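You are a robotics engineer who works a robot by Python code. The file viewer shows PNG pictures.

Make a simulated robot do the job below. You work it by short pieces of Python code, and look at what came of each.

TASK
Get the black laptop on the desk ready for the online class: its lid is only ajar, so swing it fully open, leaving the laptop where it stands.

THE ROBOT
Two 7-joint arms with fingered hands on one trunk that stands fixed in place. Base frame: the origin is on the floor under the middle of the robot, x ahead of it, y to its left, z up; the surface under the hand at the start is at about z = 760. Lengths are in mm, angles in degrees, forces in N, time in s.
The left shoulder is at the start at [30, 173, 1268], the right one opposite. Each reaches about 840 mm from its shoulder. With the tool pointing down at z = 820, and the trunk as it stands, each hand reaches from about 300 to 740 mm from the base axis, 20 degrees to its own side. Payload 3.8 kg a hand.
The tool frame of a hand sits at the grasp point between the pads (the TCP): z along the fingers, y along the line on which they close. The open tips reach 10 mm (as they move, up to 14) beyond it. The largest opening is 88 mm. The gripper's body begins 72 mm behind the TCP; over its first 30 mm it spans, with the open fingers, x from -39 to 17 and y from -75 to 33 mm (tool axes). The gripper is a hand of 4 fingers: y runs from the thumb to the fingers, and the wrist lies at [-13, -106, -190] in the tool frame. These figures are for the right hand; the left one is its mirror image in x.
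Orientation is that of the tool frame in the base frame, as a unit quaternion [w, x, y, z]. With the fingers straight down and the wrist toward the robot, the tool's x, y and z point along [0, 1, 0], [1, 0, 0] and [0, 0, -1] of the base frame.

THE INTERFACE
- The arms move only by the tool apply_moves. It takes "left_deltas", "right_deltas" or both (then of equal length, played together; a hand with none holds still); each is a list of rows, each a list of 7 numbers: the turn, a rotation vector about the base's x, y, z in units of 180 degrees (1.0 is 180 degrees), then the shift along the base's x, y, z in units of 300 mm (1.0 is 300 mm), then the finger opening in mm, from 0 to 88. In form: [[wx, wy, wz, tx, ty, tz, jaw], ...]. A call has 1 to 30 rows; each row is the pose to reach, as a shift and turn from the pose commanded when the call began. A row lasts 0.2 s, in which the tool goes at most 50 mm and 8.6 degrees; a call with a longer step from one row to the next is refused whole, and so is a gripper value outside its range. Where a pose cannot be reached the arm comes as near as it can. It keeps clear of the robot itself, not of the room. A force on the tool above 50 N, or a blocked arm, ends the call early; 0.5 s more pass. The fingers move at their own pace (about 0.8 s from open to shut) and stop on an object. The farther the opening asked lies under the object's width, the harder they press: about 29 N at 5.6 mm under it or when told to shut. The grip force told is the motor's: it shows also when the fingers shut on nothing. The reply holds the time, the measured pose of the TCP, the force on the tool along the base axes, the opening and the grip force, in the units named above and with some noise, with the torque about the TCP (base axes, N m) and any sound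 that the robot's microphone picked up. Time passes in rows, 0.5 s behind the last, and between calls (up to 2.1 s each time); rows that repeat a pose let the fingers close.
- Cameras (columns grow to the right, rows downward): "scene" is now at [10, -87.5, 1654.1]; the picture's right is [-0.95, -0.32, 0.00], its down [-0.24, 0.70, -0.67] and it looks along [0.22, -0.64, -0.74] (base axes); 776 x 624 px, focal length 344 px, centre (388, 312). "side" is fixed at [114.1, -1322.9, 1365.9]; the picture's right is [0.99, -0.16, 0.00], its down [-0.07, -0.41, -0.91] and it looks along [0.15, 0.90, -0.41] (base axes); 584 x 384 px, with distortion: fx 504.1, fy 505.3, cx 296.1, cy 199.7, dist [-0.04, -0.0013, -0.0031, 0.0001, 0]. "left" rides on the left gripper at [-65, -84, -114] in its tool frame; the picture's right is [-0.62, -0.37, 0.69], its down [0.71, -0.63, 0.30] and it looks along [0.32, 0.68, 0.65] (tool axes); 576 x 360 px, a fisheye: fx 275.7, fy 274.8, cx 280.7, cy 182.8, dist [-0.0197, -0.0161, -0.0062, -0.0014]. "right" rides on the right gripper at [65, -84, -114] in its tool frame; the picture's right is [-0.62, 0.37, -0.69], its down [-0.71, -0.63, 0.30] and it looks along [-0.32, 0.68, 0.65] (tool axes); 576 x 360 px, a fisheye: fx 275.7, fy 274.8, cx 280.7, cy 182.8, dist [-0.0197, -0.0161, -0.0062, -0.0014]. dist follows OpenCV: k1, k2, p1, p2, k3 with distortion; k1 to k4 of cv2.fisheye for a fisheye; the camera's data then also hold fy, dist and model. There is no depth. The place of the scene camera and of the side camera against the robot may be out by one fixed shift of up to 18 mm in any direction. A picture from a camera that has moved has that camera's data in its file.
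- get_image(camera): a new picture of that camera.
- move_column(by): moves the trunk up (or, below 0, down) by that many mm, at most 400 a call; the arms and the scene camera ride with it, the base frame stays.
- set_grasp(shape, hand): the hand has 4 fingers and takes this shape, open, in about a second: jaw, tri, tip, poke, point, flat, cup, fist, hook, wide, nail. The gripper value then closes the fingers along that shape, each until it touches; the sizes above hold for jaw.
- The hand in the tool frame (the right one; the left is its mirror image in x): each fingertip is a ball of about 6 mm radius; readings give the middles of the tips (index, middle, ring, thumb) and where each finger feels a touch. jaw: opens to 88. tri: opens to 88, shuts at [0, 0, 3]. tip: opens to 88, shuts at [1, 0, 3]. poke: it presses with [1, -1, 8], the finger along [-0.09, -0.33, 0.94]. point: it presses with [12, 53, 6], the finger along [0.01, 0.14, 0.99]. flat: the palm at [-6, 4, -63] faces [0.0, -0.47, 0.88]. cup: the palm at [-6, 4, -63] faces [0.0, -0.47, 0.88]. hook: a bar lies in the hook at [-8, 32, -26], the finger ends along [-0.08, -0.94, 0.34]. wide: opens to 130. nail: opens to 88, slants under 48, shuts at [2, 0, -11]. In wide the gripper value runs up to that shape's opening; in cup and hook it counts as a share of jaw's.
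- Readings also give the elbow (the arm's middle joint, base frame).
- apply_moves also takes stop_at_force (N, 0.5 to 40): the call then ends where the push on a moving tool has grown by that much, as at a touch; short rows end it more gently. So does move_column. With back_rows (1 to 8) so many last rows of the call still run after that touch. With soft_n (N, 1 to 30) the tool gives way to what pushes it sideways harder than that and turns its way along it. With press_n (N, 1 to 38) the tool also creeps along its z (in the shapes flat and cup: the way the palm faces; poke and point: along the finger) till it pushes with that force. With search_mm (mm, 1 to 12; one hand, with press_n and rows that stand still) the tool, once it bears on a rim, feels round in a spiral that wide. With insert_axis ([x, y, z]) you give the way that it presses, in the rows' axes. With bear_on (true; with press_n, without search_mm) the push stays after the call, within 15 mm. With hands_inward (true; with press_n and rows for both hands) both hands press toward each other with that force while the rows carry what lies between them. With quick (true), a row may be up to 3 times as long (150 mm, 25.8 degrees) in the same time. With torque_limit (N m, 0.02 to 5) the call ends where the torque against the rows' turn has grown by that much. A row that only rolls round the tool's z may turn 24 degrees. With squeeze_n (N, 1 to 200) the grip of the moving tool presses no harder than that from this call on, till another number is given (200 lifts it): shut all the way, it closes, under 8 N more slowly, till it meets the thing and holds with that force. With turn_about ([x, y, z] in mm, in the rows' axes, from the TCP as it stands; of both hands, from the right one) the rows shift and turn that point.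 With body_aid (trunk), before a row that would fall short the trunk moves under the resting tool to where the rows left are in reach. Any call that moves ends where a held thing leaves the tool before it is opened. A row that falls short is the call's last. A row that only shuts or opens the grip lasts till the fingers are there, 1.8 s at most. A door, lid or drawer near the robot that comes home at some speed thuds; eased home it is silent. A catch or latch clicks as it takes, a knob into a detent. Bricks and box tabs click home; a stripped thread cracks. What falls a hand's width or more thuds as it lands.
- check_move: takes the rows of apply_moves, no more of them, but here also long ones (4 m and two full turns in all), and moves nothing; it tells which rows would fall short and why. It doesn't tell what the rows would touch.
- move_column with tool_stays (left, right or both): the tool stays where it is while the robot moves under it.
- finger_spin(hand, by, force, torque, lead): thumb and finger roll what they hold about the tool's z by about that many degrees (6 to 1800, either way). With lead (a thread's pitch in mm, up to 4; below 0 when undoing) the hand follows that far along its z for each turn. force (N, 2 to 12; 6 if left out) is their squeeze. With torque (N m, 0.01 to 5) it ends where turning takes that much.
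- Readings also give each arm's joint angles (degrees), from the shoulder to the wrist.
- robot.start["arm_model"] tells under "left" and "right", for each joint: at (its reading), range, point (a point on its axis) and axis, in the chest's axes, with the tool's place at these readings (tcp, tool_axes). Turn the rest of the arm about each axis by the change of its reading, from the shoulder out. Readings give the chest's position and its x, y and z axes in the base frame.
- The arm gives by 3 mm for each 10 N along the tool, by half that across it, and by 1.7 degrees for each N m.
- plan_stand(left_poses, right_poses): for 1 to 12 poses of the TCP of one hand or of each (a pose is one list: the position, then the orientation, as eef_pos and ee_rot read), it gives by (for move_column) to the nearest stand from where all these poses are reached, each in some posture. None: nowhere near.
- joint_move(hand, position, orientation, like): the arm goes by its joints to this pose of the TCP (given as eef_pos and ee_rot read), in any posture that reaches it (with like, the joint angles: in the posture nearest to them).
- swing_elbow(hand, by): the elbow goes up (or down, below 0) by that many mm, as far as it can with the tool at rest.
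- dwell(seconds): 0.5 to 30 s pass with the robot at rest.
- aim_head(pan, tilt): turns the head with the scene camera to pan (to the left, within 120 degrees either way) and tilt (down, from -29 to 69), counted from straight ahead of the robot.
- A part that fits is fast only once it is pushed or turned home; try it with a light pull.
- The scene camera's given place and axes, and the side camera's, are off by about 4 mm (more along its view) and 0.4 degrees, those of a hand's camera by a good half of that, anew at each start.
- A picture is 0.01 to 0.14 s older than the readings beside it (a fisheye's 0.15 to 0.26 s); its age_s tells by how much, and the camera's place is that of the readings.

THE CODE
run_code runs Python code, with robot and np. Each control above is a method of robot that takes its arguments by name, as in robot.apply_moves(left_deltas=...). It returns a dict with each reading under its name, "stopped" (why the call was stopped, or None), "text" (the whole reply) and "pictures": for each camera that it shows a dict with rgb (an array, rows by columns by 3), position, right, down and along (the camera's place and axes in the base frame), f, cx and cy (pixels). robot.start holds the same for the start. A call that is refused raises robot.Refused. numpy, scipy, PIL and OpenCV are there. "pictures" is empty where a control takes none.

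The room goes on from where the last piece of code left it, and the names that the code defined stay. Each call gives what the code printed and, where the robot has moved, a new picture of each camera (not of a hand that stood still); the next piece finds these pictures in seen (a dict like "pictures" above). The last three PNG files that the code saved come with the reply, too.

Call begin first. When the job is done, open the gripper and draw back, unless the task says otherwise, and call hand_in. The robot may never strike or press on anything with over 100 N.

Request:
begin()

```text
The code runs in /workdir/runs/start0.
time_s: 0.0
left_eef_pos: [590.3, -67.6, 1168.8]
left_ee_rot: [-0.001, 0.707, 0.707, 0.0]
left_force: [-0.4, 0.4, 0.3]
left_moment: [0.03, 0.04, -0.01]
left_finger_gap: 87.7
left_gripper_force: 0.1
left_shape: jaw
left_fingertips: [[-4.8, 49.5, 1.8], [8.9, 49.3, 3.3], [24.0, 50.7, 0.1], [-0.3, -51.1, 1.4]]
left_joint angles: [-42.8, 52.6, -23.5, 81.6, -33.9, 27.8, 52.7]
left_elbow: [243.6, 64.3, 1487.9]
right_eef_pos: [147.4, -526.2, 1150.2]
right_ee_rot: [0.0, 0.708, 0.706, 0.001]
right_force: [-1.0, -0.5, -0.2]
right_moment: [0.0, -0.01, 0.0]
right_finger_gap: 87.4
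right_gripper_force: 0.1
right_shape: jaw
right_fingertips: [[4.8, 49.0, 3.1], [-9.5, 50.5, 3.1], [-22.7, 49.9, -0.3], [0.1, -50.5, 0.4]]
right_joint angles: [82.7, 2.1, -5.4, 120.0, 51.2, 49.7, -126.5]
right_elbow: [34.7, -327.5, 1553.5]
trunk travel left (down, up): [-275.0, 315.0]
chest position: [0.1, -0.5, 1269.2]
chest axes: [[1.0, -0.0004, -0.0002], [0.0004, 1.0, 0.0002], [0.0002, -0.0002, 1.0]]
head pan, tilt: [-71.2, 47.6]
at 0 s; pictures: scene, right, left, side
```

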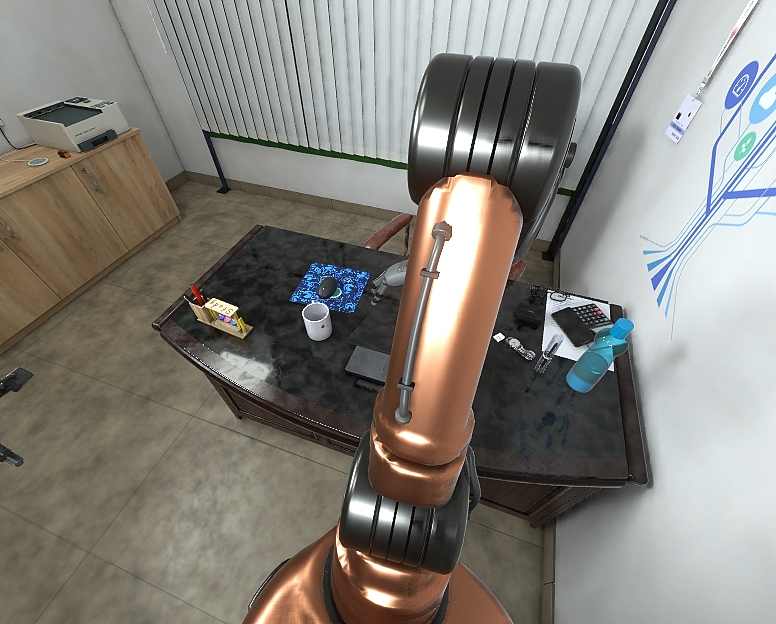

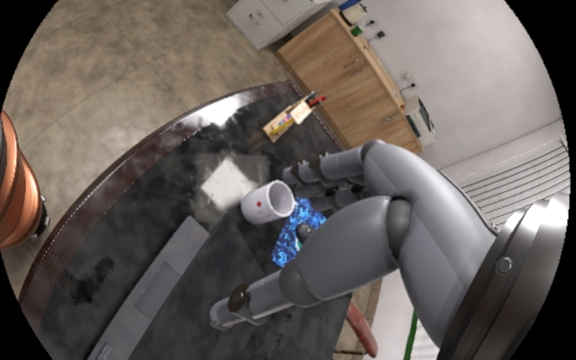

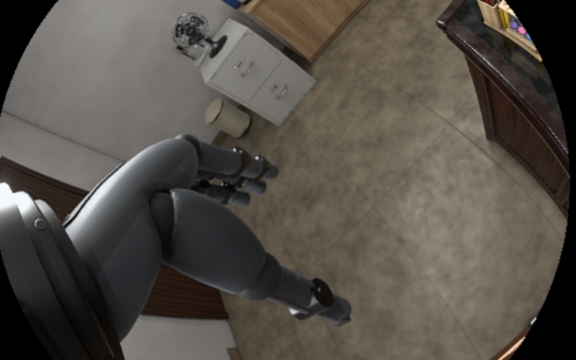

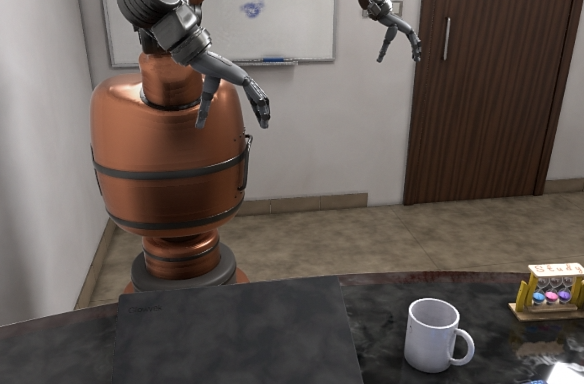

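```python
from PIL import Image
import cv2, json
S=robot.start
print(S.keys())
for k,p in S['pictures'].items():
    print(k,{a:(b if a!='rgb' else b.shape) for a,b in p.items()})
print(S['arm_model'])
def save(p,name,box=None,s=2):
    im=Image.fromarray(p['rgb'] if isinstance(p,dict) else p)
    if box: im=im.crop(box)
    im=im.resize((int(im.width*s),int(im.height*s)),Image.LANCZOS); im.save(name)
save(S['pictures']['side'],'side.png',s=2.5)
save(S['pictures']['right'],'right.png',s=2.5)
save(S['pictures']['scene'],'scene.png',box=(140,200,660,520),s=3)
```

```text
dict_keys(['stopped', 'text', 'time_s', 'left_eef_pos', 'left_ee_rot', 'left_force', 'left_moment', 'left_finger_gap', 'left_gripper_force', 'left_shape', 'left_fingertips', 'left_joint angles', 'left_elbow', 'right_eef_pos', 'right_ee_rot', 'right_force', 'right_moment', 'right_finger_gap', 'right_gripper_force', 'right_shape', 'right_fingertips', 'right_joint angles', 'right_elbow', 'trunk travel left (down, up)', 'chest position', 'chest axes', 'head pan, tilt', 'pictures', 'arm_model'])
scene {'position': array([  10. ,  -87.5, 1654.1]), 'right': array([-9.469e-01, -3.215e-01,  1.000e-04]), 'down': array([-0.2375,  0.6993, -0.6742]), 'along': array([ 0.2166, -0.6384, -0.7386]), 'f': 344.1, 'cx': 388.0, 'cy': 312.0, 'age_s': 0.107, 'rgb': (624, 776, 3)}
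right {'position': array([  64.3, -461.7, 1264.6]), 'right': array([ 0.3692, -0.6197,  0.6925]), 'down': array([-0.6311, -0.7142, -0.3027]), 'along': array([ 0.6822, -0.3252, -0.6549]), 'f': 275.7, 'cx': 280.7, 'cy': 182.8, 'fy': 274.8, 'dist': array([-0.0197, -0.0161, -0.0062, -0.0014]), 'model': 'fisheye', 'age_s': 0.182, 'rgb': (360, 576, 3)}
left {'position': array([ 508.1, -131.1, 1284.7]), 'right': array([-0.3677, -0.6202, -0.693 ]), 'down': array([-0.63  ,  0.7143, -0.3049]), 'along': array([ 0.684 ,  0.3244, -0.6533]), 'f': 275.7, 'cx': 280.7, 'cy': 182.8, 'fy': 274.8, 'dist': array([-0.0197, -0.0161, -0.0062, -0.0014]), 'model': 'fisheye', 'age_s': 0.191, 'rgb': (360, 576, 3)}
side {'position': array([  114.1, -1322.9,  1365.9]), 'right': array([ 0.9864, -0.1642,  0.    ]), 'down': array([-0.0677, -0.4069, -0.911 ]), 'along': array([ 0.1496,  0.8986, -0.4125]), 'f': 504.1, 'cx': 296.1, 'cy': 199.7, 'fy': 505.3, 'dist': array([-0.04  , -0.0013, -0.0031,  0.0001,  0.    ]), 'model': 'radial', 'age_s': 0.114, 'rgb': (384, 584, 3)}
{'left': {'at': [-42.82, 52.55, -23.5, 81.58, -33.85, 27.79, 52.68], 'range': [[-129.0, 129.0], [-84.0, 118.0], [-147.0, 147.0], [2.0, 147.0], [-164.0, 164.0], [-115.0, 115.0], [-172.0, 172.0]], 'point': [[29.8, 119.4, -148.3], [29.7, 173.7, 0.2], [86.1, 144.8, 73.4], [241.6, 65.7, 220.9], [330.7, 21.6, 199.8], [484.1, -53.5, 91.3], [526.2, -53.5, 35.4]], 'axis': [[-0.0002, 0.3431, 0.9393], [0.6798, 0.6889, -0.2515], [-0.5821, 0.2983, -0.7564], [0.4455, 0.8952, 0.0102], [-0.7582, 0.3711, 0.5362], [0.6352, 0.6061, 0.4787], [-0.6021, 0.0004, 0.7985]], 'slides': [False, False, False, False, False, False, False], 'tcp': [590.1, -66.2, -98.5], 'tool_axes': [[0.0004, 1.0, -0.0002], [1.0, -0.0004, 0.0003], [0.0003, -0.0002, -1.0]]}, 'right': {'at':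 [82.72, 2.11, -5.39, 119.99, 51.23, 49.75, -126.53], 'range': [[-129.0, 129.0], [-84.0, 118.0], [-147.0, 147.0], [2.0, 147.0], [-164.0, 164.0], [-115.0, 115.0], [-172.0, 172.0]], 'point': [[29.8, -119.0, -148.3], [29.7, -173.2, 0.3], [30.2, -209.7, 89.9], [32.4, -327.6, 285.6], [35.6, -414.0, 232.2], [40.9, -538.1, 72.5], [83.0, -538.1, 16.6]], 'axis': [[0.0002, 0.3427, -0.9394], [0.992, 0.119, 0.0436], [0.0045, -0.3768, 0.9263], [0.9995, 0.0321, 0.0082], [0.0262, -0.6134, -0.7893], [0.6417, -0.5951, 0.4839], [0.602, -0.0001, -0.7985]], 'slides': [False, False, False, False, False, False, False], 'tcp': [146.8, -525.6, -117.3], 'tool_axes': [[0.0, 1.0, -0.0002], [1.0, 0.0, 0.0002], [0.0002, -0.0002, -1.0]]}}
at 0 s; pictures: side.png, right.png, scene.png
```

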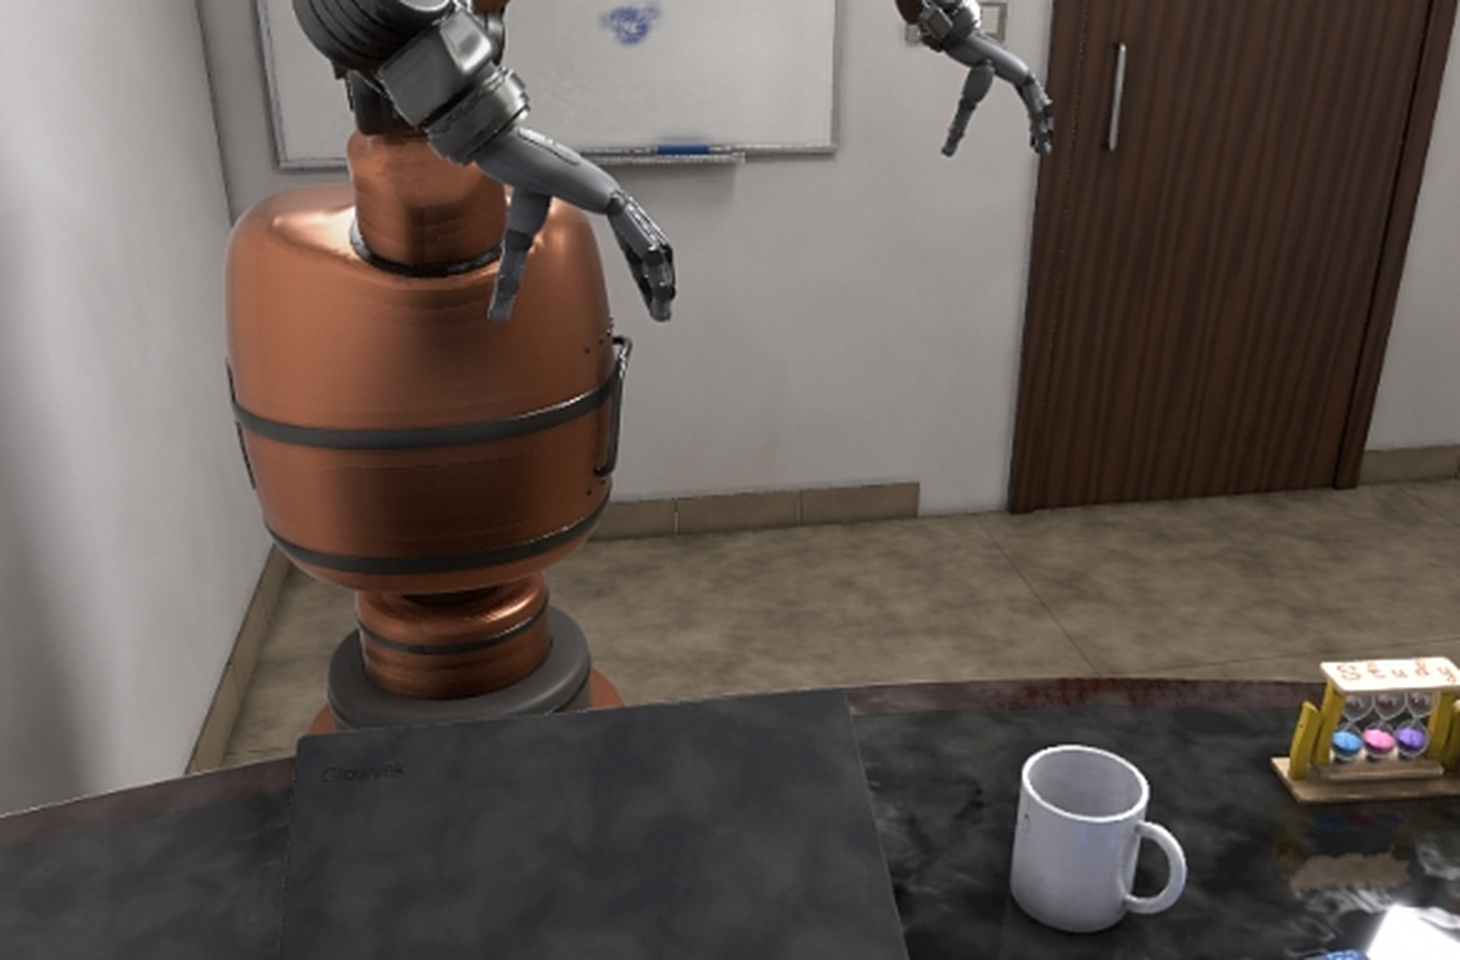

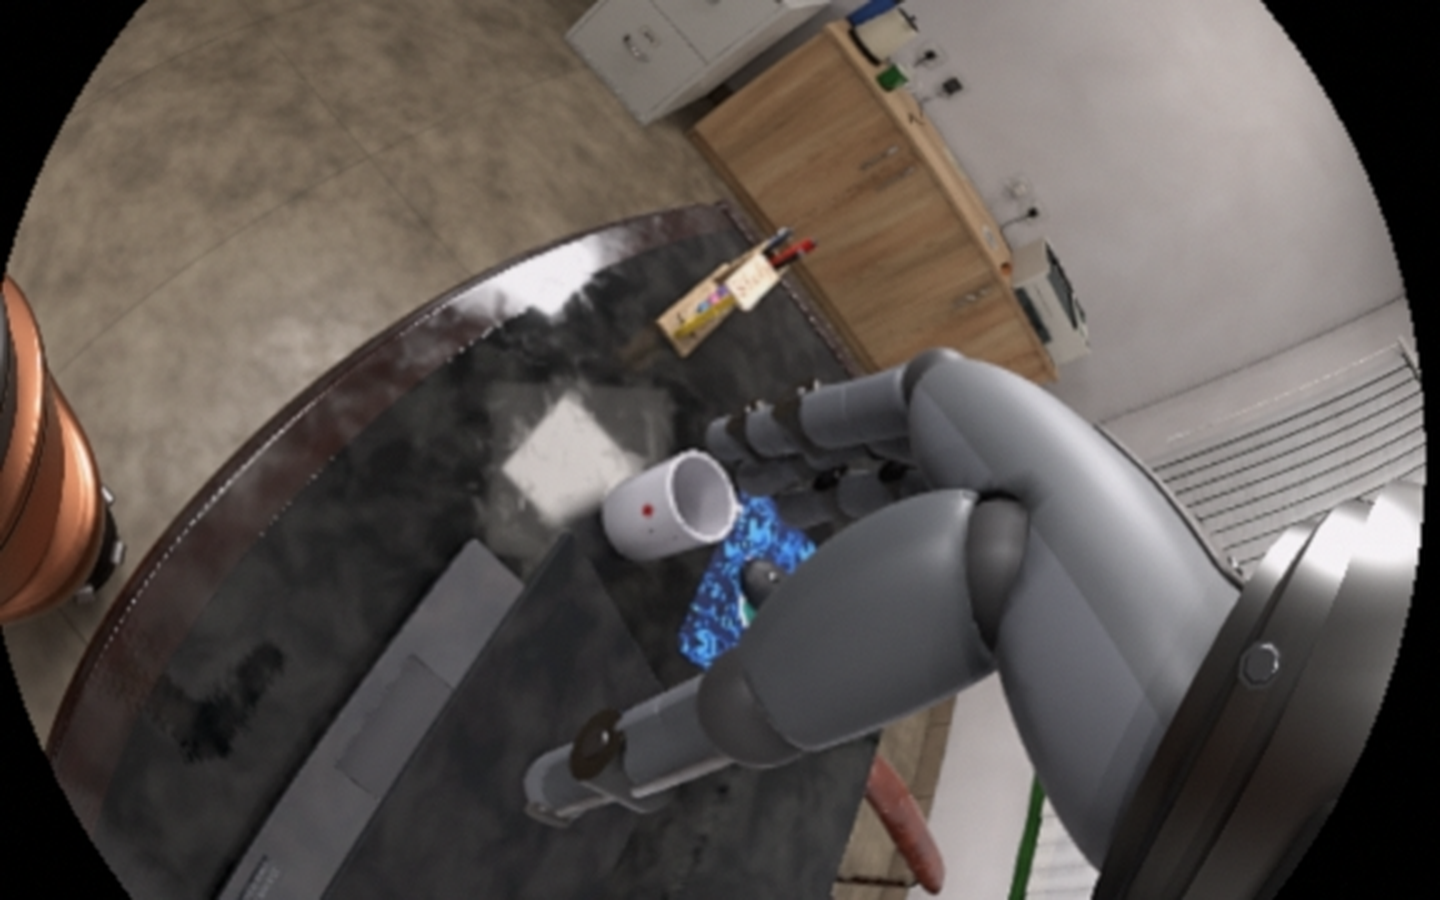

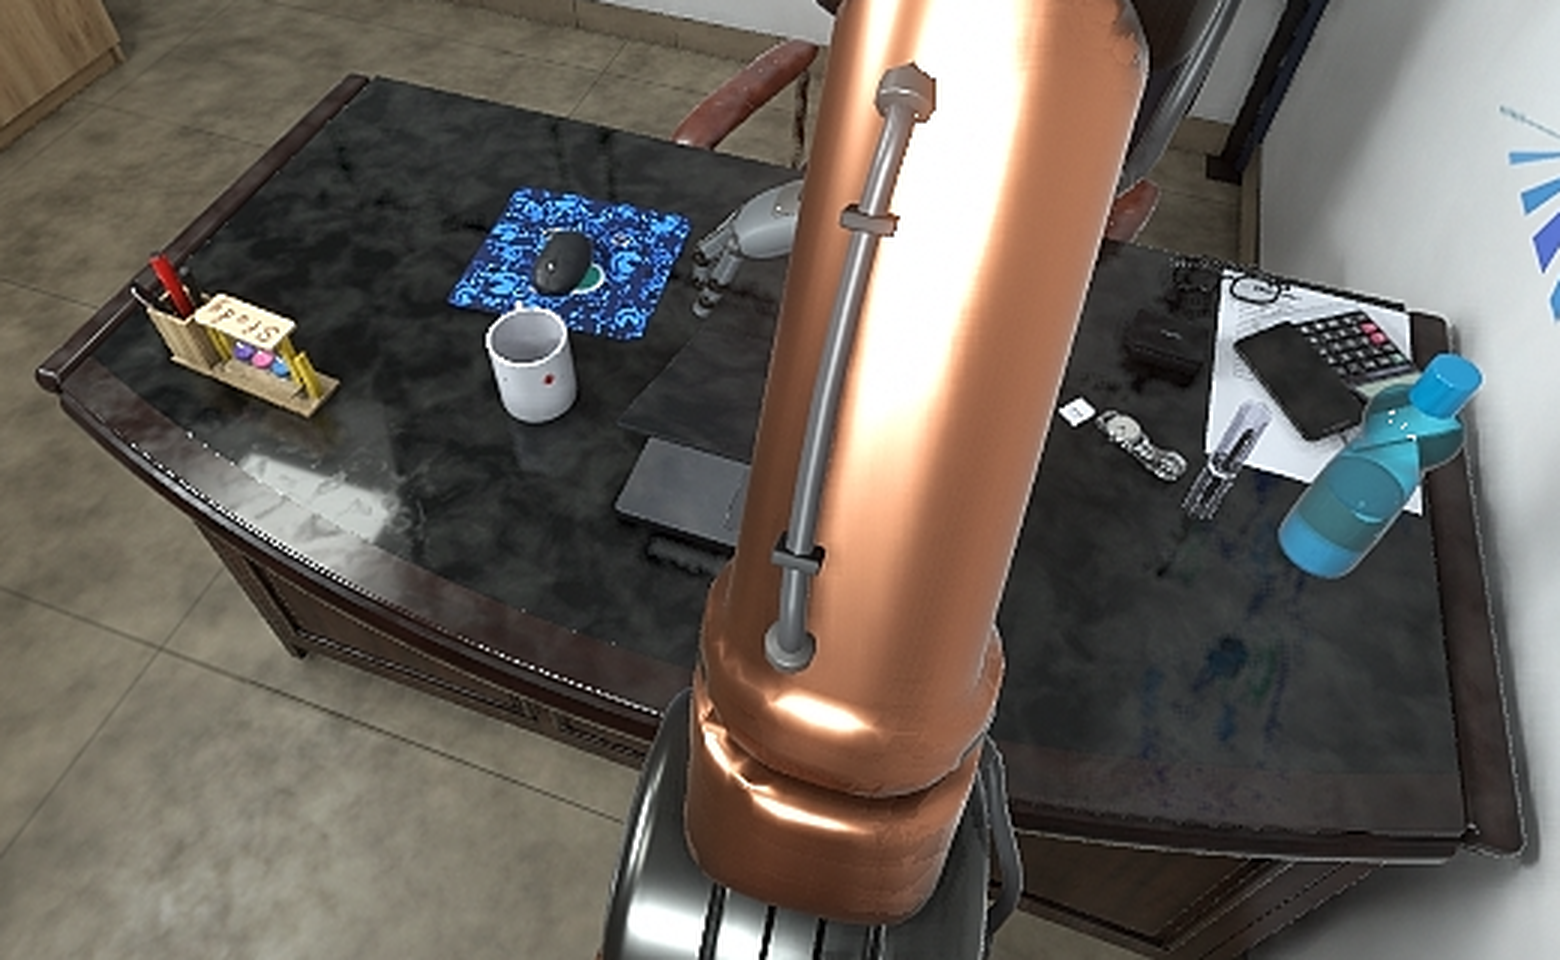

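```python
from scipy.spatial.transform import Rotation as Rot
np.set_printoptions(precision=1,suppress=True)
def Kd(p):
    return np.array([[p['f'],0,p['cx']],[0,p.get('fy',p['f']),p['cy']],[0,0,1.]])
def Rc(p): return np.array([p['right'],p['down'],p['along']])
def ray(p,u,v):
    m=p.get('model')
    if m=='fisheye':
        x=(u-p['cx'])/p['f']; y=(v-p['cy'])/p['fy']; td=np.hypot(x,y); t=td; k=p['dist']
        for i in range(50): t=td/(1+k[0]*t**2+k[1]*t**4+k[2]*t**6+k[3]*t**8)
        d=np.array([np.sin(t)*x/td,np.sin(t)*y/td,np.cos(t)])
    elif m=='radial':
        q=cv2.undistortPoints(np.array([[[u,v]]],float),Kd(p),np.array(p['dist']))[0,0]; d=np.array([q[0],q[1],1])
    else: d=np.array([(u-p['cx'])/p['f'],(v-p['cy'])/p['f'],1])
    d=Rc(p).T@d
    return np.array(p['position'],float),d/np.linalg.norm(d)
def proj(p,X):
    X=np.atleast_2d(X).astype(float); c=(X-p['position'])@Rc(p).T; m=p.get('model')
    if m=='fisheye':
        r=np.hypot(c[:,0],c[:,1]); t=np.arctan2(r,c[:,2]); k=p['dist']
        td=t*(1+k[0]*t**2+k[1]*t**4+k[2]*t**6+k[3]*t**8)
        return np.c_[p['cx']+p['f']*td*c[:,0]/r,p['cy']+p['fy']*td*c[:,1]/r]
    if m=='radial':
        return cv2.projectPoints(c,np.zeros(3),np.zeros(3),Kd(p),np.array(p['dist']))[0][:,0]
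    return np.c_[p['cx']+p['f']*c[:,0]/c[:,2],p['cy']+p['f']*c[:,1]/c[:,2]]
def onz(p,u,v,z):
    o,d=ray(p,u,v); return o+d*(z-o[2])/d[2]
def tri(*obs):
    A=np.zeros((3,3)); b=np.zeros(3); rs=[ray(*o) for o in obs]
    for o,d in rs:
        M=np.eye(3)-np.outer(d,d); A+=M; b+=M@o
    X=np.linalg.solve(A,b)
    return X,[round(float(np.linalg.norm(np.cross(X-o,d))),1) for o,d in rs]
P0=S['pictures']
print('lid corner +x',tri((P0['scene'],140+618/3,200+425/3),(P0['side'],843/2.5,688/2.5),(P0['right'],567/2.5,535/2.5)))
print('base corner +x',tri((P0['scene'],140+613/3,200+507/3),(P0['right'],473/2.5,540/2.5)))
print(onz(P0['scene'],140+613/3,200+507/3,778),onz(P0['right'],473/2.5,540/2.5,778))
X,_=tri((P0['scene'],140+618/3,200+425/3),(P0['side'],843/2.5,688/2.5),(P0['right'],567/2.5,535/2.5))
print('lid corner -x',onz(P0['side'],298/2.5,737/2.5,X[2]))
print('mug rim',tri((P0['scene'],140+527/3,200+337/3),(P0['side'],1085/2.5,782/2.5),(P0['right'],703/2.5,497/2.5)))
print('wall/desk', onz(P0['scene'],140+1520/3,200+850/3,760), onz(P0['scene'],140+1445/3,200+315/3,760))
print('bottle', onz(P0['scene'],140+1325/3,200+540/3,760))
print('desk front', onz(P0['scene'],140+650/3,200+715/3,760), onz(P0['scene'],140+1050/3,200+820/3,760))
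print('desk back', onz(P0['scene'],140+790/3,200+172/3,760), onz(P0['scene'],140+1120/3,200+243/3,760))
```

```text
lid corner +x (array([ 308.6, -598.6,  886.6]), [6.6, 3.0, 6.9])
base corner +x (array([ 299.3, -561.1,  812.4]), [5.2, 5.2])
[ 316.4 -583.9  778. ] [ 311.4 -566.   778. ]
lid corner -x [ -59.5 -603.4  886.6]
mug rim (array([ 453.5, -691.8,  858.4]), [7.5, 5.4, 7.4])
wall/desk [-500.6 -530.2  760. ] [ -510.  -1161.9   760. ]
bottle [-362.6 -786.1  760. ]
desk front [ 205.5 -407.   760. ] [-138.7 -431.5  760. ]
desk back [  310.4 -1169.    760. ] [ -131.  -1167.2   760. ]
at 0 s; pictures: none, as the robot has not moved
```

```python
AM=S['arm_model']
def fk(q,hand='right',chest=np.array([0.1,-0.5,1269.2])):
    m=AM[hand]; R=np.eye(3); t=np.zeros(3); pts=[]
    for i in range(7):
        p=np.array(m['point'][i]); a=np.array(m['axis'][i]); a=a/np.linalg.norm(a)
        pts.append(R@p+t+chest)
        Ri=Rot.from_rotvec(a*np.radians(q[i]-m['at'][i])).as_matrix()
        t=R@(p-Ri@p)+t; R=R@Ri
    return R@np.array(m['tcp'])+t+chest, R@np.array(m['tool_axes']).T, np.array(pts)
def q2R(q): return Rot.from_quat([q[1],q[2],q[3],q[0]])
def R2q(R):
    q=R.as_quat(); return [float(q[3]),float(q[0]),float(q[1]),float(q[2])]
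last=S
def rows_to(p0,R0,p1,R1,jaw,step=40,astep=7,nmin=1):
    rv=(R1*R0.inv()).as_rotvec(); d=np.array(p1,float)-np.array(p0,float)
    n=int(max(nmin,np.ceil(np.linalg.norm(d)/step),np.ceil(np.degrees(np.linalg.norm(rv))/astep)))
    return [[*(rv*(i/n)/np.pi),*(d*(i/n)/300),jaw] for i in range(1,n+1)]
def L(rows): return [[float(x) for x in r] for r in rows]
p0=np.array(S['right_eef_pos']); R0=q2R(S['right_ee_rot'])
print(fk(S['right_joint angles']))
R1=Rot.from_euler('z',-90,degrees=True)*R0
r=robot.check_move(right_deltas=L(rows_to(p0,R0,[200,-520,1050],R1,88)))
print(r['text'])
```

```text
(array([ 146.8, -526.1, 1151.8]), array([[ 0.,  1., -0.],
       [ 1., -0., -0.],
       [-0., -0., -1.]]), array([[  29.9, -119.5, 1120.9],
       [  29.8, -173.7, 1269.5],
       [  30.3, -210.2, 1359.1],
       [  32.5, -328. , 1554.8],
       [  35.7, -414.4, 1501.4],
       [  41.1, -538.5, 1341.7],
       [  83.1, -538.6, 1285.8]]))
every row is in reach
right fingertips at the last pose, as now bent (base frame): [[205.0, -569.0, 1048.0], [191.0, -570.0, 1047.0], [177.0, -570.0, 1050.0], [200.0, -470.0, 1049.0]]
at 0 s; pictures: scene, side
```

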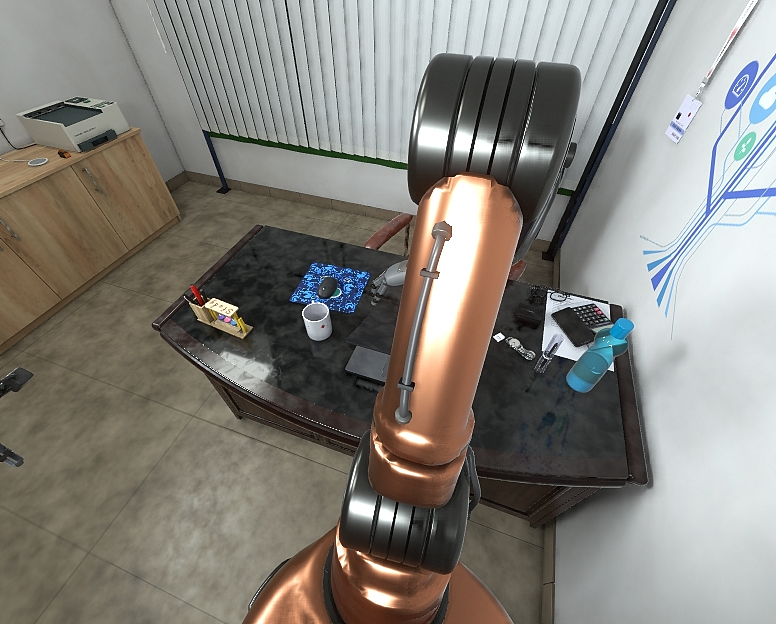

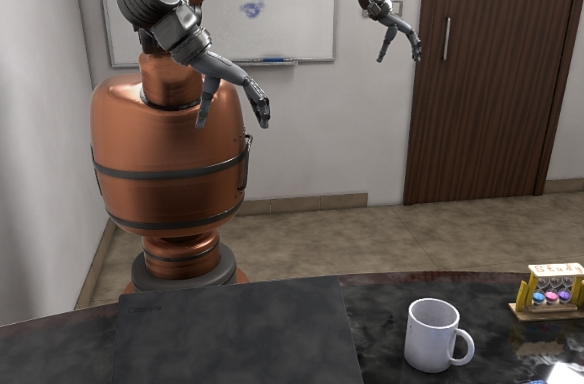

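```python
cur={'right':(np.array(S['right_eef_pos']),q2R(S['right_ee_rot'])),'left':(np.array(S['left_eef_pos']),q2R(S['left_ee_rot']))}
def upd(r):
    global last
    last=r
    for h in ('left','right'):
        if h+'_eef_pos' in r: cur[h]=(np.array(r[h+'_eef_pos']),q2R(r[h+'_ee_rot']))
    return r
def brief(r,h='right'):
    print('t',r.get('time_s'),'stopped',r.get('stopped'))
    for k in ('eef_pos','ee_rot','force','moment','finger_gap','gripper_force','joint angles','elbow','fingertips'):
        print('  ',h,k,r.get(h+'_'+k))
    print('   chest',r.get('chest position'))
Rdown=Rot.from_matrix(np.array([[1,0,0],[0,-1,0],[0,0,-1.]]))
rows=L(rows_to(*cur['right'],[440,-430,1080],Rdown,88))
print(robot.check_move(right_deltas=rows)['text'])
r=upd(robot.apply_moves(right_deltas=rows)); print(r['text'])
```

```text
every row is in reach
right fingertips at the last pose, as now bent (base frame): [[445.0, -479.0, 1078.0], [431.0, -480.0, 1077.0], [417.0, -480.0, 1080.0], [440.0, -380.0, 1079.0]]
time_s: 5.3
left_eef_pos: [590.1, -67.3, 1168.9]
left_ee_rot: [-0.001, 0.707, 0.707, 0.0]
left_force: [-0.8, -0.8, -0.2]
left_moment: [-0.01, 0.04, 0.01]
left_finger_gap: 87.7
left_gripper_force: 0.1
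left_shape: jaw
left_fingertips: [[-4.8, 49.5, 1.8], [8.9, 49.3, 3.3], [24.0, 50.7, 0.1], [-0.3, -51.1, 1.4]]
left_joint angles: [-42.8, 52.6, -23.5, 81.6, -33.9, 27.7, 52.7]
left_elbow: [243.6, 64.3, 1487.9]
right_eef_pos: [440.0, -428.9, 1079.0]
right_ee_rot: [0.0, 1.0, 0.001, -0.001]
right_force: [0.2, -0.5, -0.6]
right_moment: [0.02, 0.03, -0.01]
right_finger_gap: 87.4
right_gripper_force: 0.0
right_shape: jaw
right_fingertips: [[4.8, 49.0, 3.1], [-9.5, 50.5, 3.1], [-22.7, 49.9, -0.3], [0.1, -50.5, 0.4]]
right_joint angles: [-17.5, 42.8, -50.2, 107.5, 131.2, -29.5, -67.1]
right_elbow: [263.0, -206.8, 1491.3]
right joints allow a turn about the tool's z of: [280.0, -260.0]
trunk travel left (down, up): [-275.0, 315.0]
chest position: [-0.3, -0.4, 1269.5]
chest axes: [[1.0, 0.0, 0.0001], [0.0, 1.0, 0.0001], [-0.0001, -0.0001, 1.0]]
head pan, tilt: [-71.2, 47.6]
at 5 s; pictures: scene, right, side
```

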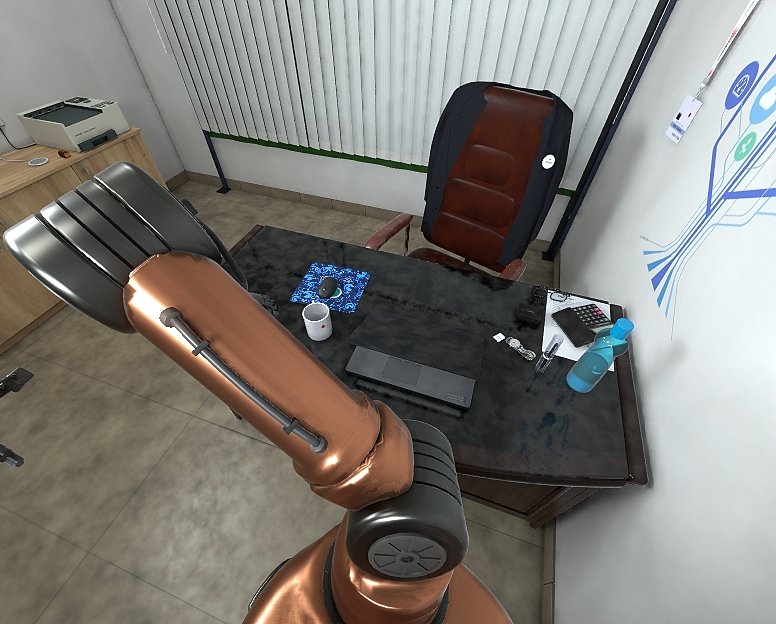

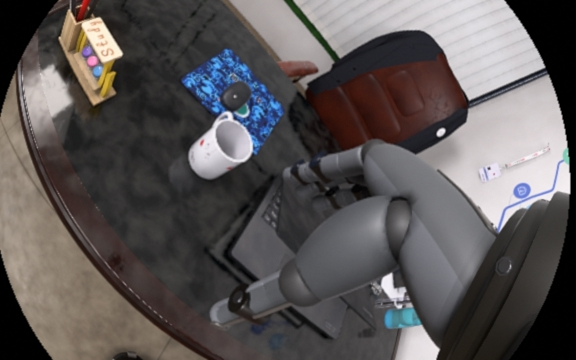

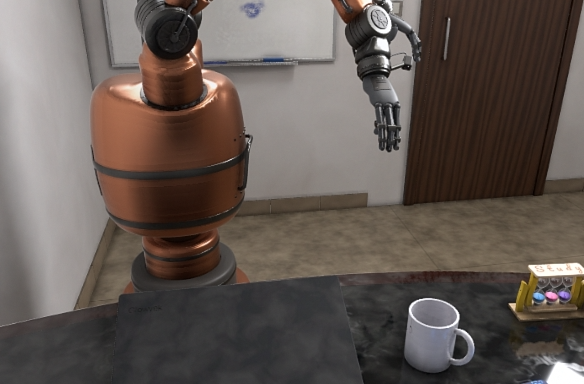

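```python
P1=dict(seen)
def gam(p,g=0.6):
    a=p['rgb'] if isinstance(p,dict) else p
    return (255*(a/255.)**g).astype(np.uint8)
save(gam(P1['scene']),'scene.png',box=(320,280,520,440),s=7)
save(gam(P1['right']),'right.png',box=(180,140,420,360),s=5)
```

```text
at 5 s; pictures: scene.png, right.png
```

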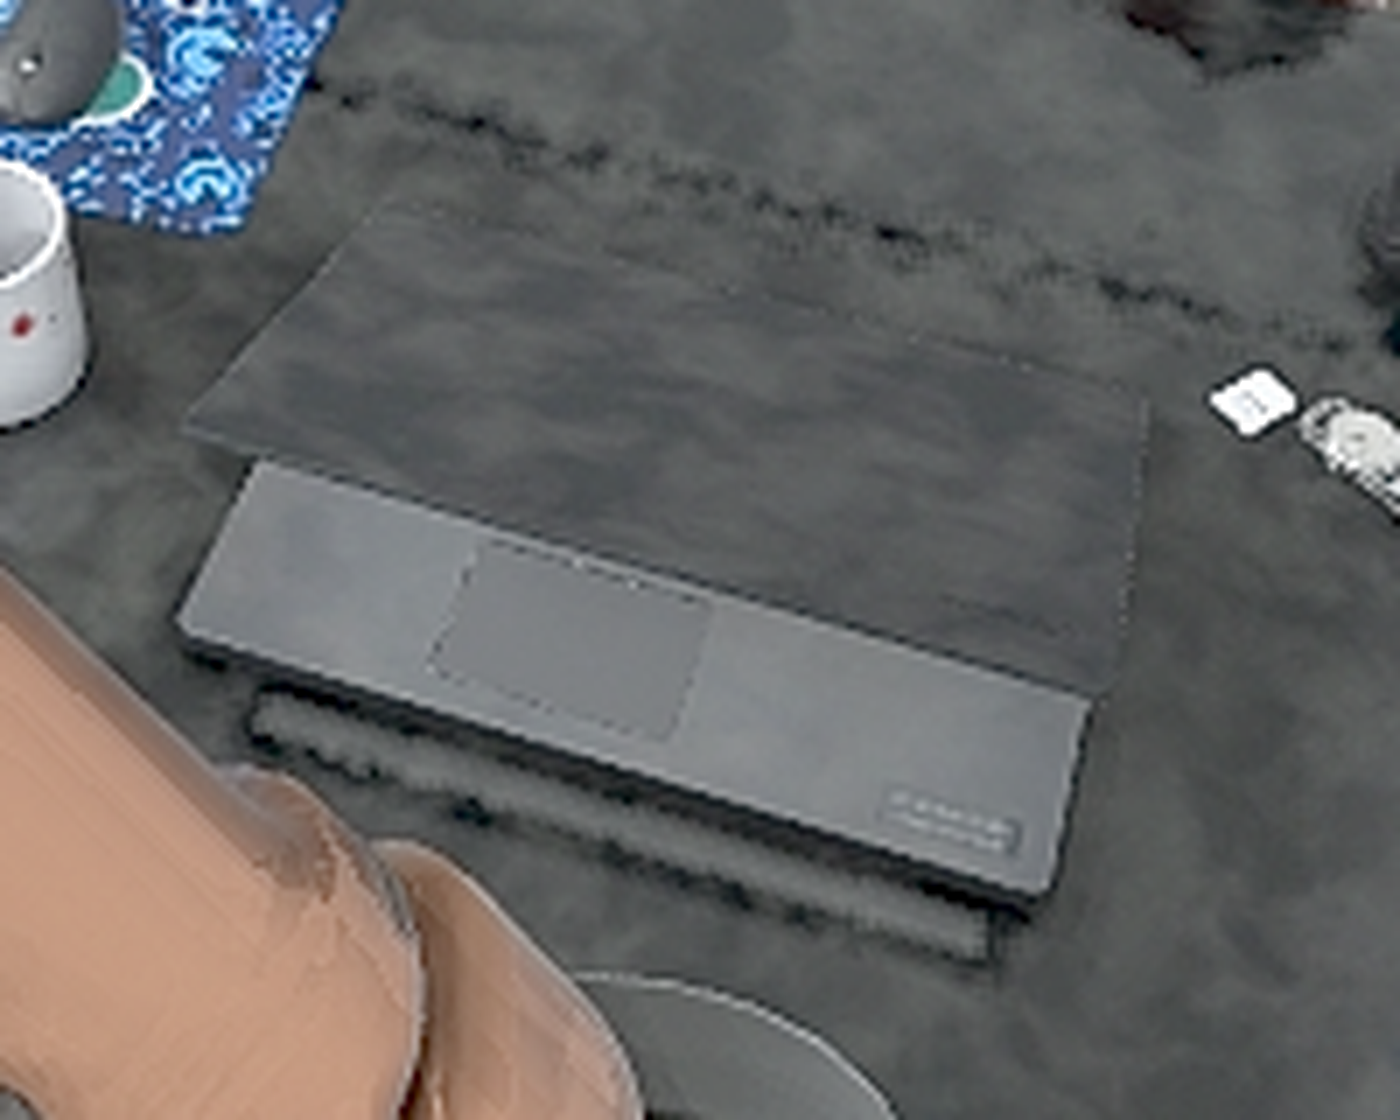

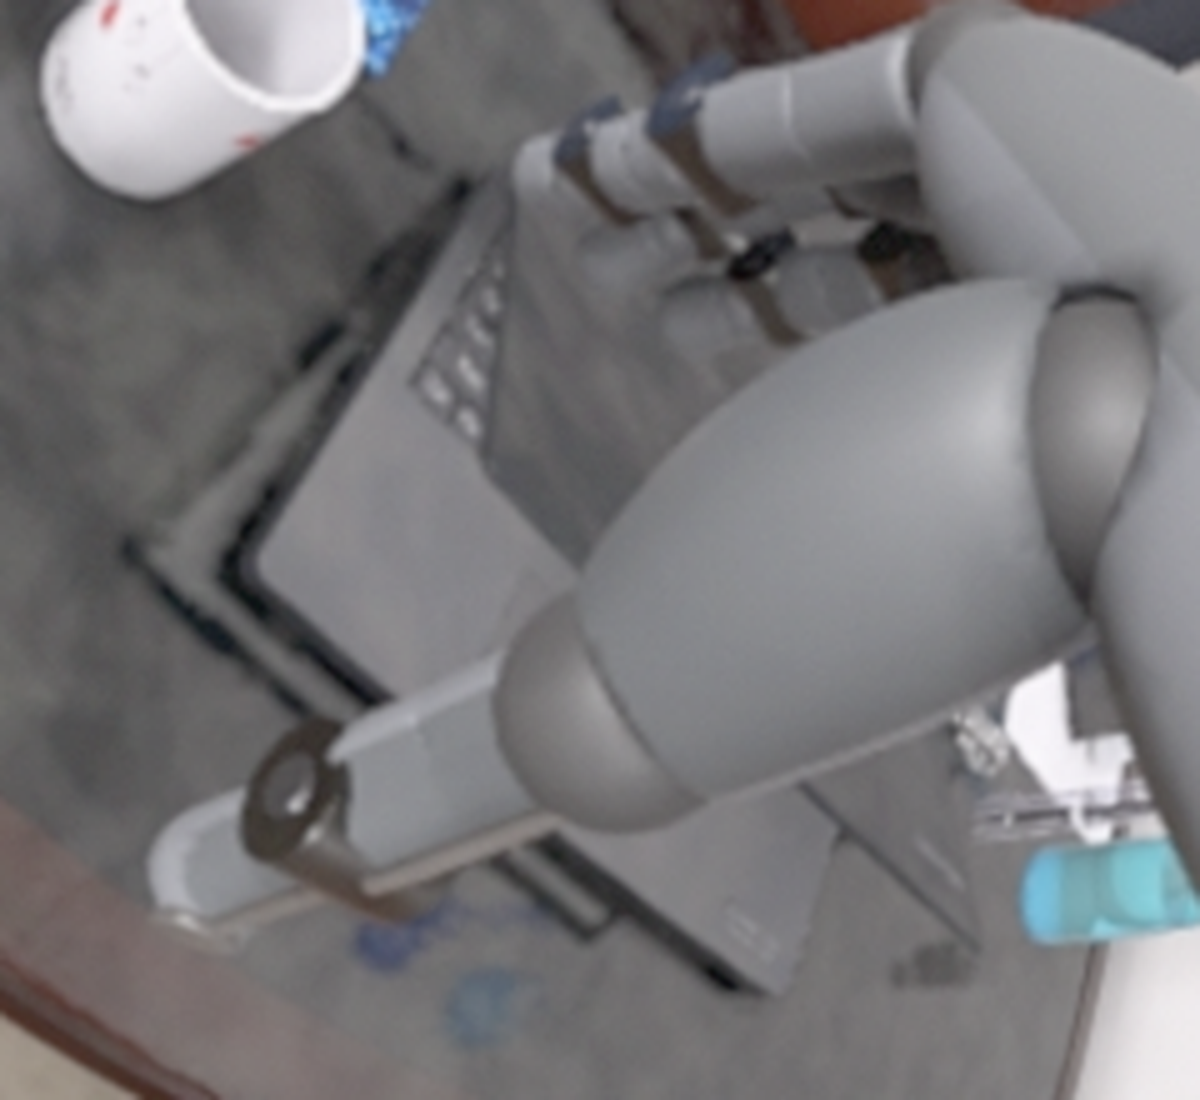

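```python
sc=lambda u,v:(P1['scene'],320+u/7-0.5,280+v/7-0.5)
r1=lambda u,v:(P1['right'],180+u/5-0.5,140+v/5-0.5)
r0=lambda u,v:(P0['right'],u/2.5-0.5,v/2.5-0.5)
sd=lambda u,v:(P0['side'],u/2.5-0.5,v/2.5-0.5)
print('lid +x hand only',tri(r1(482,462),r0(567,535)))
print('lid +x scene/side',tri(sc(182,430),sd(843,688)))
print('lid +x all',tri(r1(482,462),r0(567,535),sc(182,430),sd(843,688)))
print('lid -x scene/side',tri(sc(1112,698),sd(298,737)))
print('lid -x all',tri(sc(1112,698),sd(298,737),r1(980,952)))
print('lid -x hand/side',tri(sd(298,737),r1(980,952)))
print('base +x hand',tri(r1(252,568),r0(473,538)))
print('base +x all',tri(r1(252,568),r0(473,538),sc(175,625)))
print('base -x',tri(r1(778,995),sc(1048,897)))
for z in (770,780,790):
    print(z,onz(*sc(175,625),z),onz(*sc(1048,897),z),onz(*sc(385,200),z),onz(*sc(1150,392),z))
```

```text
lid +x hand only (array([ 312.5, -591.6,  880.4]), [0.8, 0.8])
lid +x scene/side (array([ 307.8, -605.3,  890.3]), [3.3, 3.3])
lid +x all (array([ 310.4, -596.2,  884.1]), [6.8, 4.9, 11.8, 3.4])
lid -x scene/side (array([ -59.5, -603.9,  887.9]), [0.5, 0.5])
lid -x all (array([ -61.1, -595.9,  884.6]), [8.7, 1.7, 8.8])
lid -x hand/side (array([ -64.1, -589.2,  879.3]), [1.2, 1.2])
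base +x hand (array([ 313.7, -563. ,  774.8]), [1.3, 1.3])
base +x all (array([ 312.9, -567.2,  782.6]), [8.8, 4.9, 13.1])
base -x (array([ -58.2, -569. ,  778.9]), [8.7, 8.7])
770 [ 319.3 -589.4  770. ] [ -59.6 -584.1  770. ] [ 320.6 -854.4  770. ] [ -61.1 -854.2  770. ]
780 [ 315.8 -583.7  780. ] [ -58.8 -578.5  780. ] [ 317.1 -845.7  780. ] [ -60.3 -845.5  780. ]
790 [ 312.3 -578.   790. ] [ -58.  -572.8  790. ] [ 313.5 -837.   790. ] [ -59.5 -836.8  790. ]
at 5 s; pictures: none, as the robot has not moved
```

```python
r=upd(robot.set_grasp(shape='point',hand='right')); brief(r)
rows=L(rows_to(*cur['right'],[420,-660,1030],Rdown,88))
print(robot.check_move(right_deltas=rows)['text'])
r=upd(robot.apply_moves(right_deltas=rows)); brief(r)
```

```text
t 6.9 stopped None
   right eef_pos [440.3, -429.0, 1078.9]
   right ee_rot [0.001, 1.0, 0.002, -0.001]
   right force [-1.1, 0.2, 0.4]
   right moment [-0.02, -0.03, 0.01]
   right finger_gap 0.0
   right gripper_force 0.0
   right joint angles [-17.5, 42.8, -50.3, 107.5, 131.1, -29.4, -67.1]
   right elbow [263.0, -206.8, 1491.3]
   right fingertips [[12.0, 56.6, -2.3], [-8.0, -6.1, -45.2], [-21.5, -9.1, -48.7], [15.6, 28.8, -23.6]]
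   chest [0.2, -0.4, 1269.5]
every row is in reach
right fingertips at the last pose, as now bent (base frame): [[431.0, -717.0, 1033.0], [411.0, -655.0, 1076.0], [398.0, -652.0, 1081.0], [435.0, -689.0, 1054.0]]
t 8.7 stopped None
   right eef_pos [419.7, -662.3, 1028.6]
   right ee_rot [0.001, 1.0, 0.002, -0.001]
   right force [-0.6, 0.3, -0.8]
   right moment [0.02, -0.04, 0.02]
   right finger_gap 0.0
   right gripper_force 0.0
   right joint angles [27.9, 49.2, -30.3, 73.4, 137.4, -26.5, -97.6]
   right elbow [253.5, -367.3, 1397.1]
   right fingertips [[12.1, 53.1, -0.2], [-7.9, -6.1, -49.5], [-21.8, -8.7, -51.8], [15.2, 25.6, -22.3]]
   chest [0.2, 0.0, 1269.0]
at 9 s; pictures: scene, right, side
```

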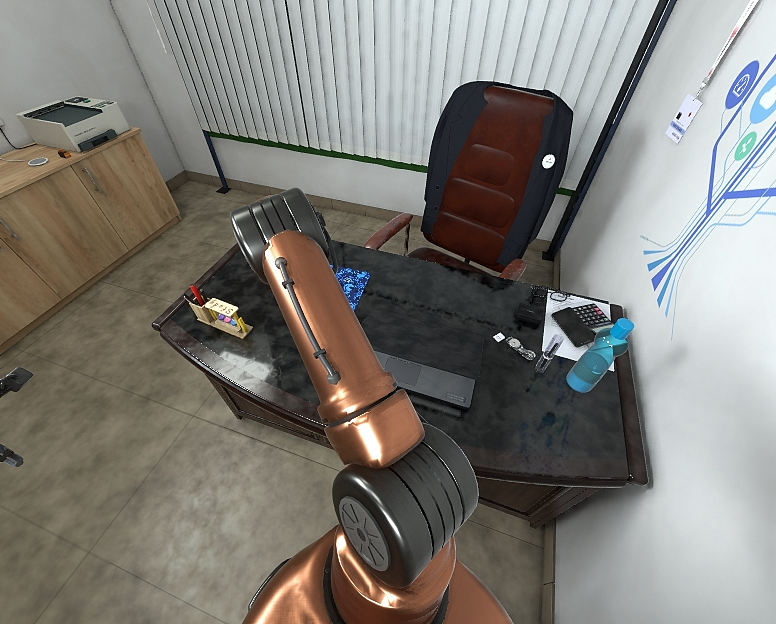

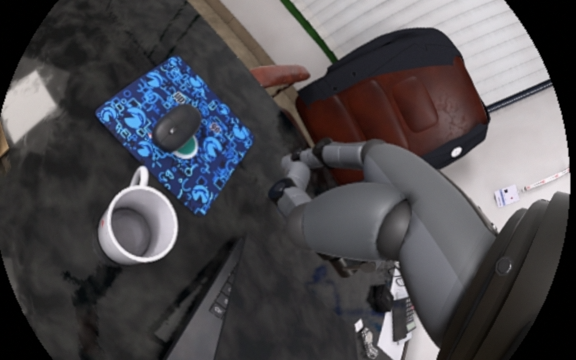

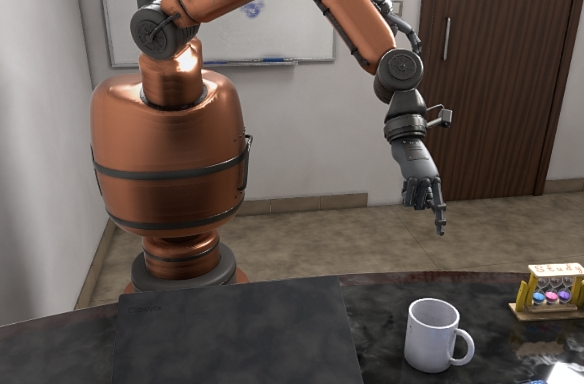

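```python
P2=dict(seen)
save(gam(P2['right'],0.5),'right.png',box=(150,210,330,360),s=7)
for X in ([313,-820,778],[313,-830,778],[313,-820,760]):
    print(X,(proj(P2['right'],X)+0.5-[150,210])*7,(proj(P1['right'],X)+0.5-[180,140])*5)
```

```text
[313, -820, 778] [[675.9 151.4]] [[518.6 143.6]]
[313, -830, 778] [[693.9 121.7]] [[526.1 131.5]]
[313, -820, 760] [[632.4 163.8]] [[492.7 156.1]]
at 9 s; pictures: right.png
```

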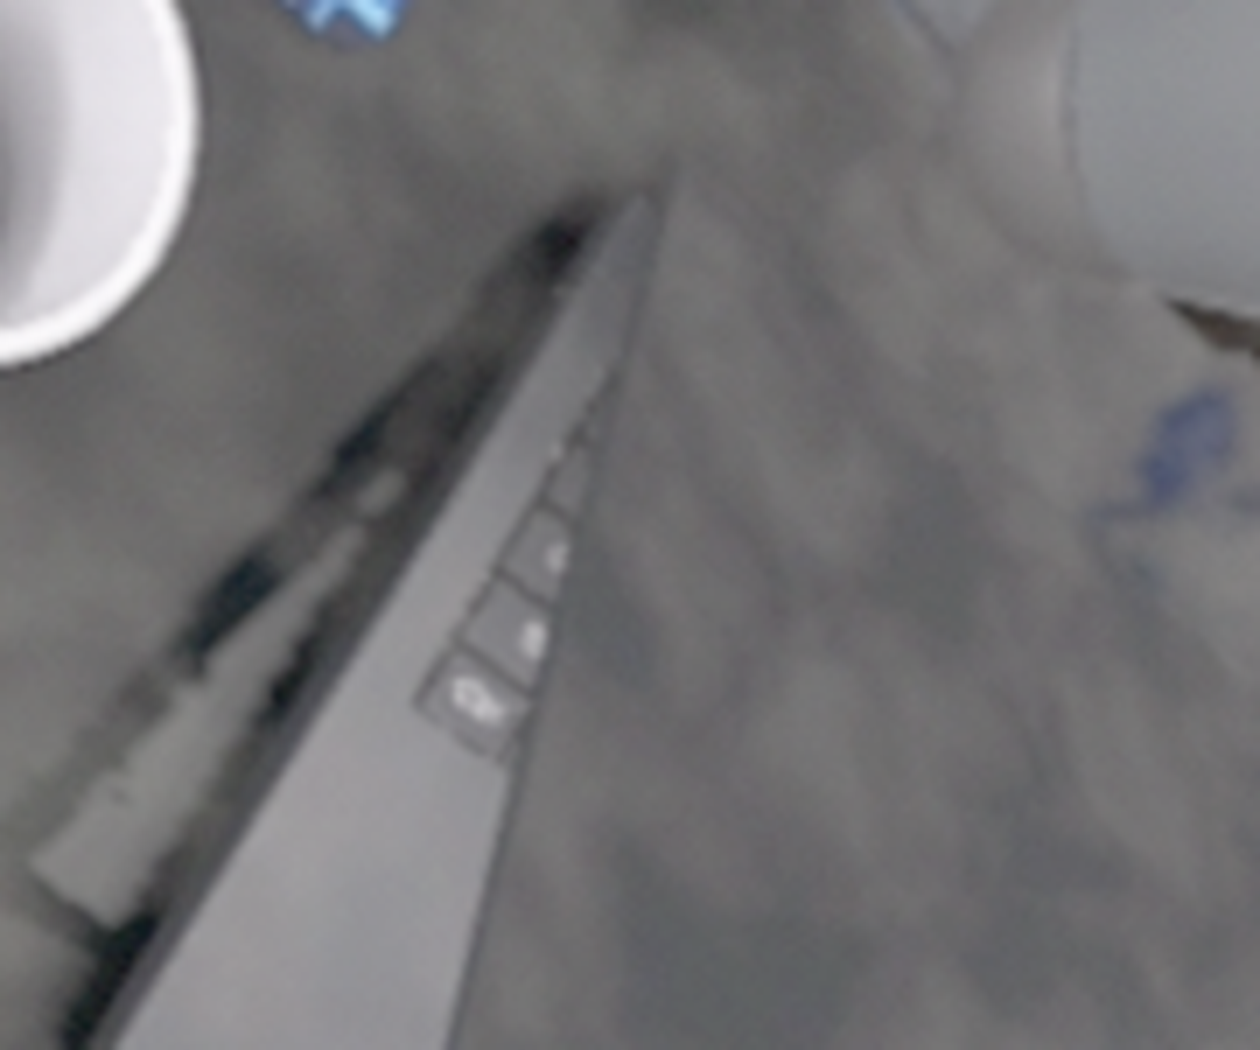

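```python
TIP=np.array([12.,53.,0.])
Rup=Rot.from_matrix(np.array([[-1,0,0],[0,0,-1],[0,-1,0.]]).T)
print(Rup.as_matrix())
def tip(h='right'):
    p,R=cur[h]; return p+R.apply(last[h+'_fingertips'][0])
def tcp_for(tp,R): return np.array(tp,float)-R.apply(TIP)
def path_rows(poses,jaw,h='right'):
    p0,R0=cur[h]; out=[]; prev=np.zeros(3)
    for p,R in poses:
        rv=(R*R0.inv()).as_rotvec()
        n=np.linalg.norm(rv)
        if n>1e-6:
            alt=rv*(n-2*np.pi)/n
            if np.linalg.norm(alt-prev)<np.linalg.norm(rv-prev): rv=alt
        prev=rv
        out.append([*(rv/np.pi),*((np.array(p)-p0)/300),jaw])
    return L(out)
def interp(p0,R0,p1,R1,n,rv=None):
    if rv is None: rv=(R1*R0.inv()).as_rotvec()
    return [(p0+(np.array(p1)-p0)*i/n,Rot.from_rotvec(rv*i/n)*R0) for i in range(1,n+1)]
a=np.array([0,-1,-1])/2**.5
Rmid=Rot.from_rotvec(a*np.pi/2)*Rdown
pm=np.array([260,-580,1060.]); pe=tcp_for([125,-550,980],Rup)
poses=interp(*cur['right'],pm,Rmid,13)+interp(pm,Rmid,pe,Rup,13)
rows=path_rows(poses,88)
print(robot.check_move(right_deltas=rows)['text'])
```

```text
[[-1.  0.  0.]
 [ 0.  0. -1.]
 [-0. -1.  0.]]
every row is in reach
right fingertips at the last pose, as now bent (base frame): [[125.0, -549.0, 983.0], [145.0, -499.0, 1041.0], [158.0, -496.0, 1045.0], [122.0, -526.0, 1010.0]]
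at 9 s; pictures: scene, side
```

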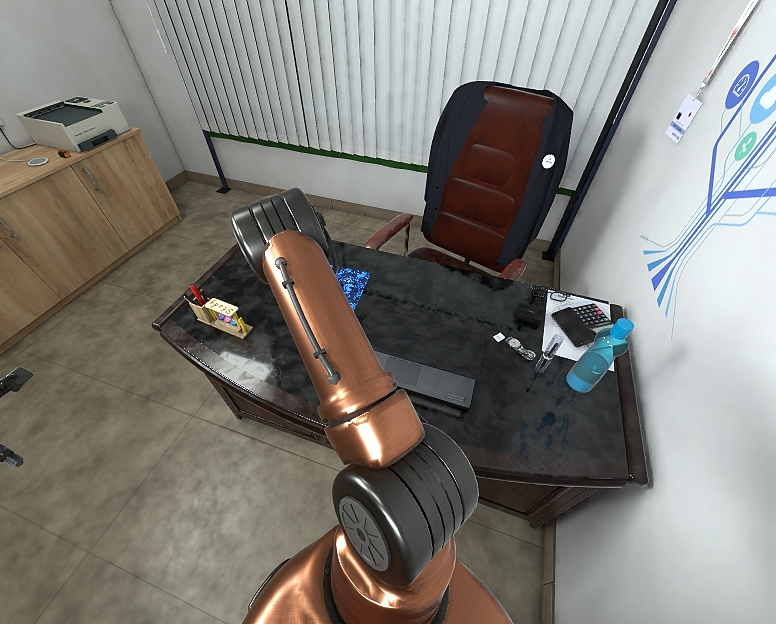

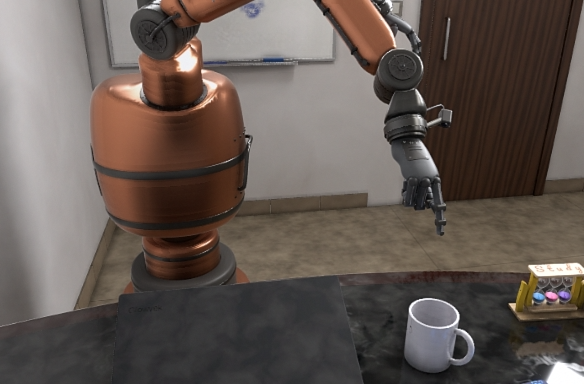

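```python
r=upd(robot.apply_moves(right_deltas=rows)); brief(r); print(tip())
```

```text
t 14.3 stopped None
   right eef_pos [136.4, -549.1, 1035.6]
   right ee_rot [-0.004, -0.002, -0.704, 0.71]
   right force [-0.8, 0.0, 0.3]
   right moment [-0.01, 0.0, 0.0]
   right finger_gap 0.0
   right gripper_force 0.2
   right joint angles [-8.8, 110.2, -83.9, 145.2, 164.9, 54.2, 120.8]
   right elbow [332.5, -126.1, 1165.0]
   right fingertips [[12.1, 53.1, -0.2], [-7.9, -6.1, -49.5], [-21.8, -8.7, -51.8], [15.2, 25.6, -22.3]]
   chest [0.1, 0.2, 1267.3]
[ 124.8 -549.4  982.4]
at 14 s; pictures: scene, right, side
```

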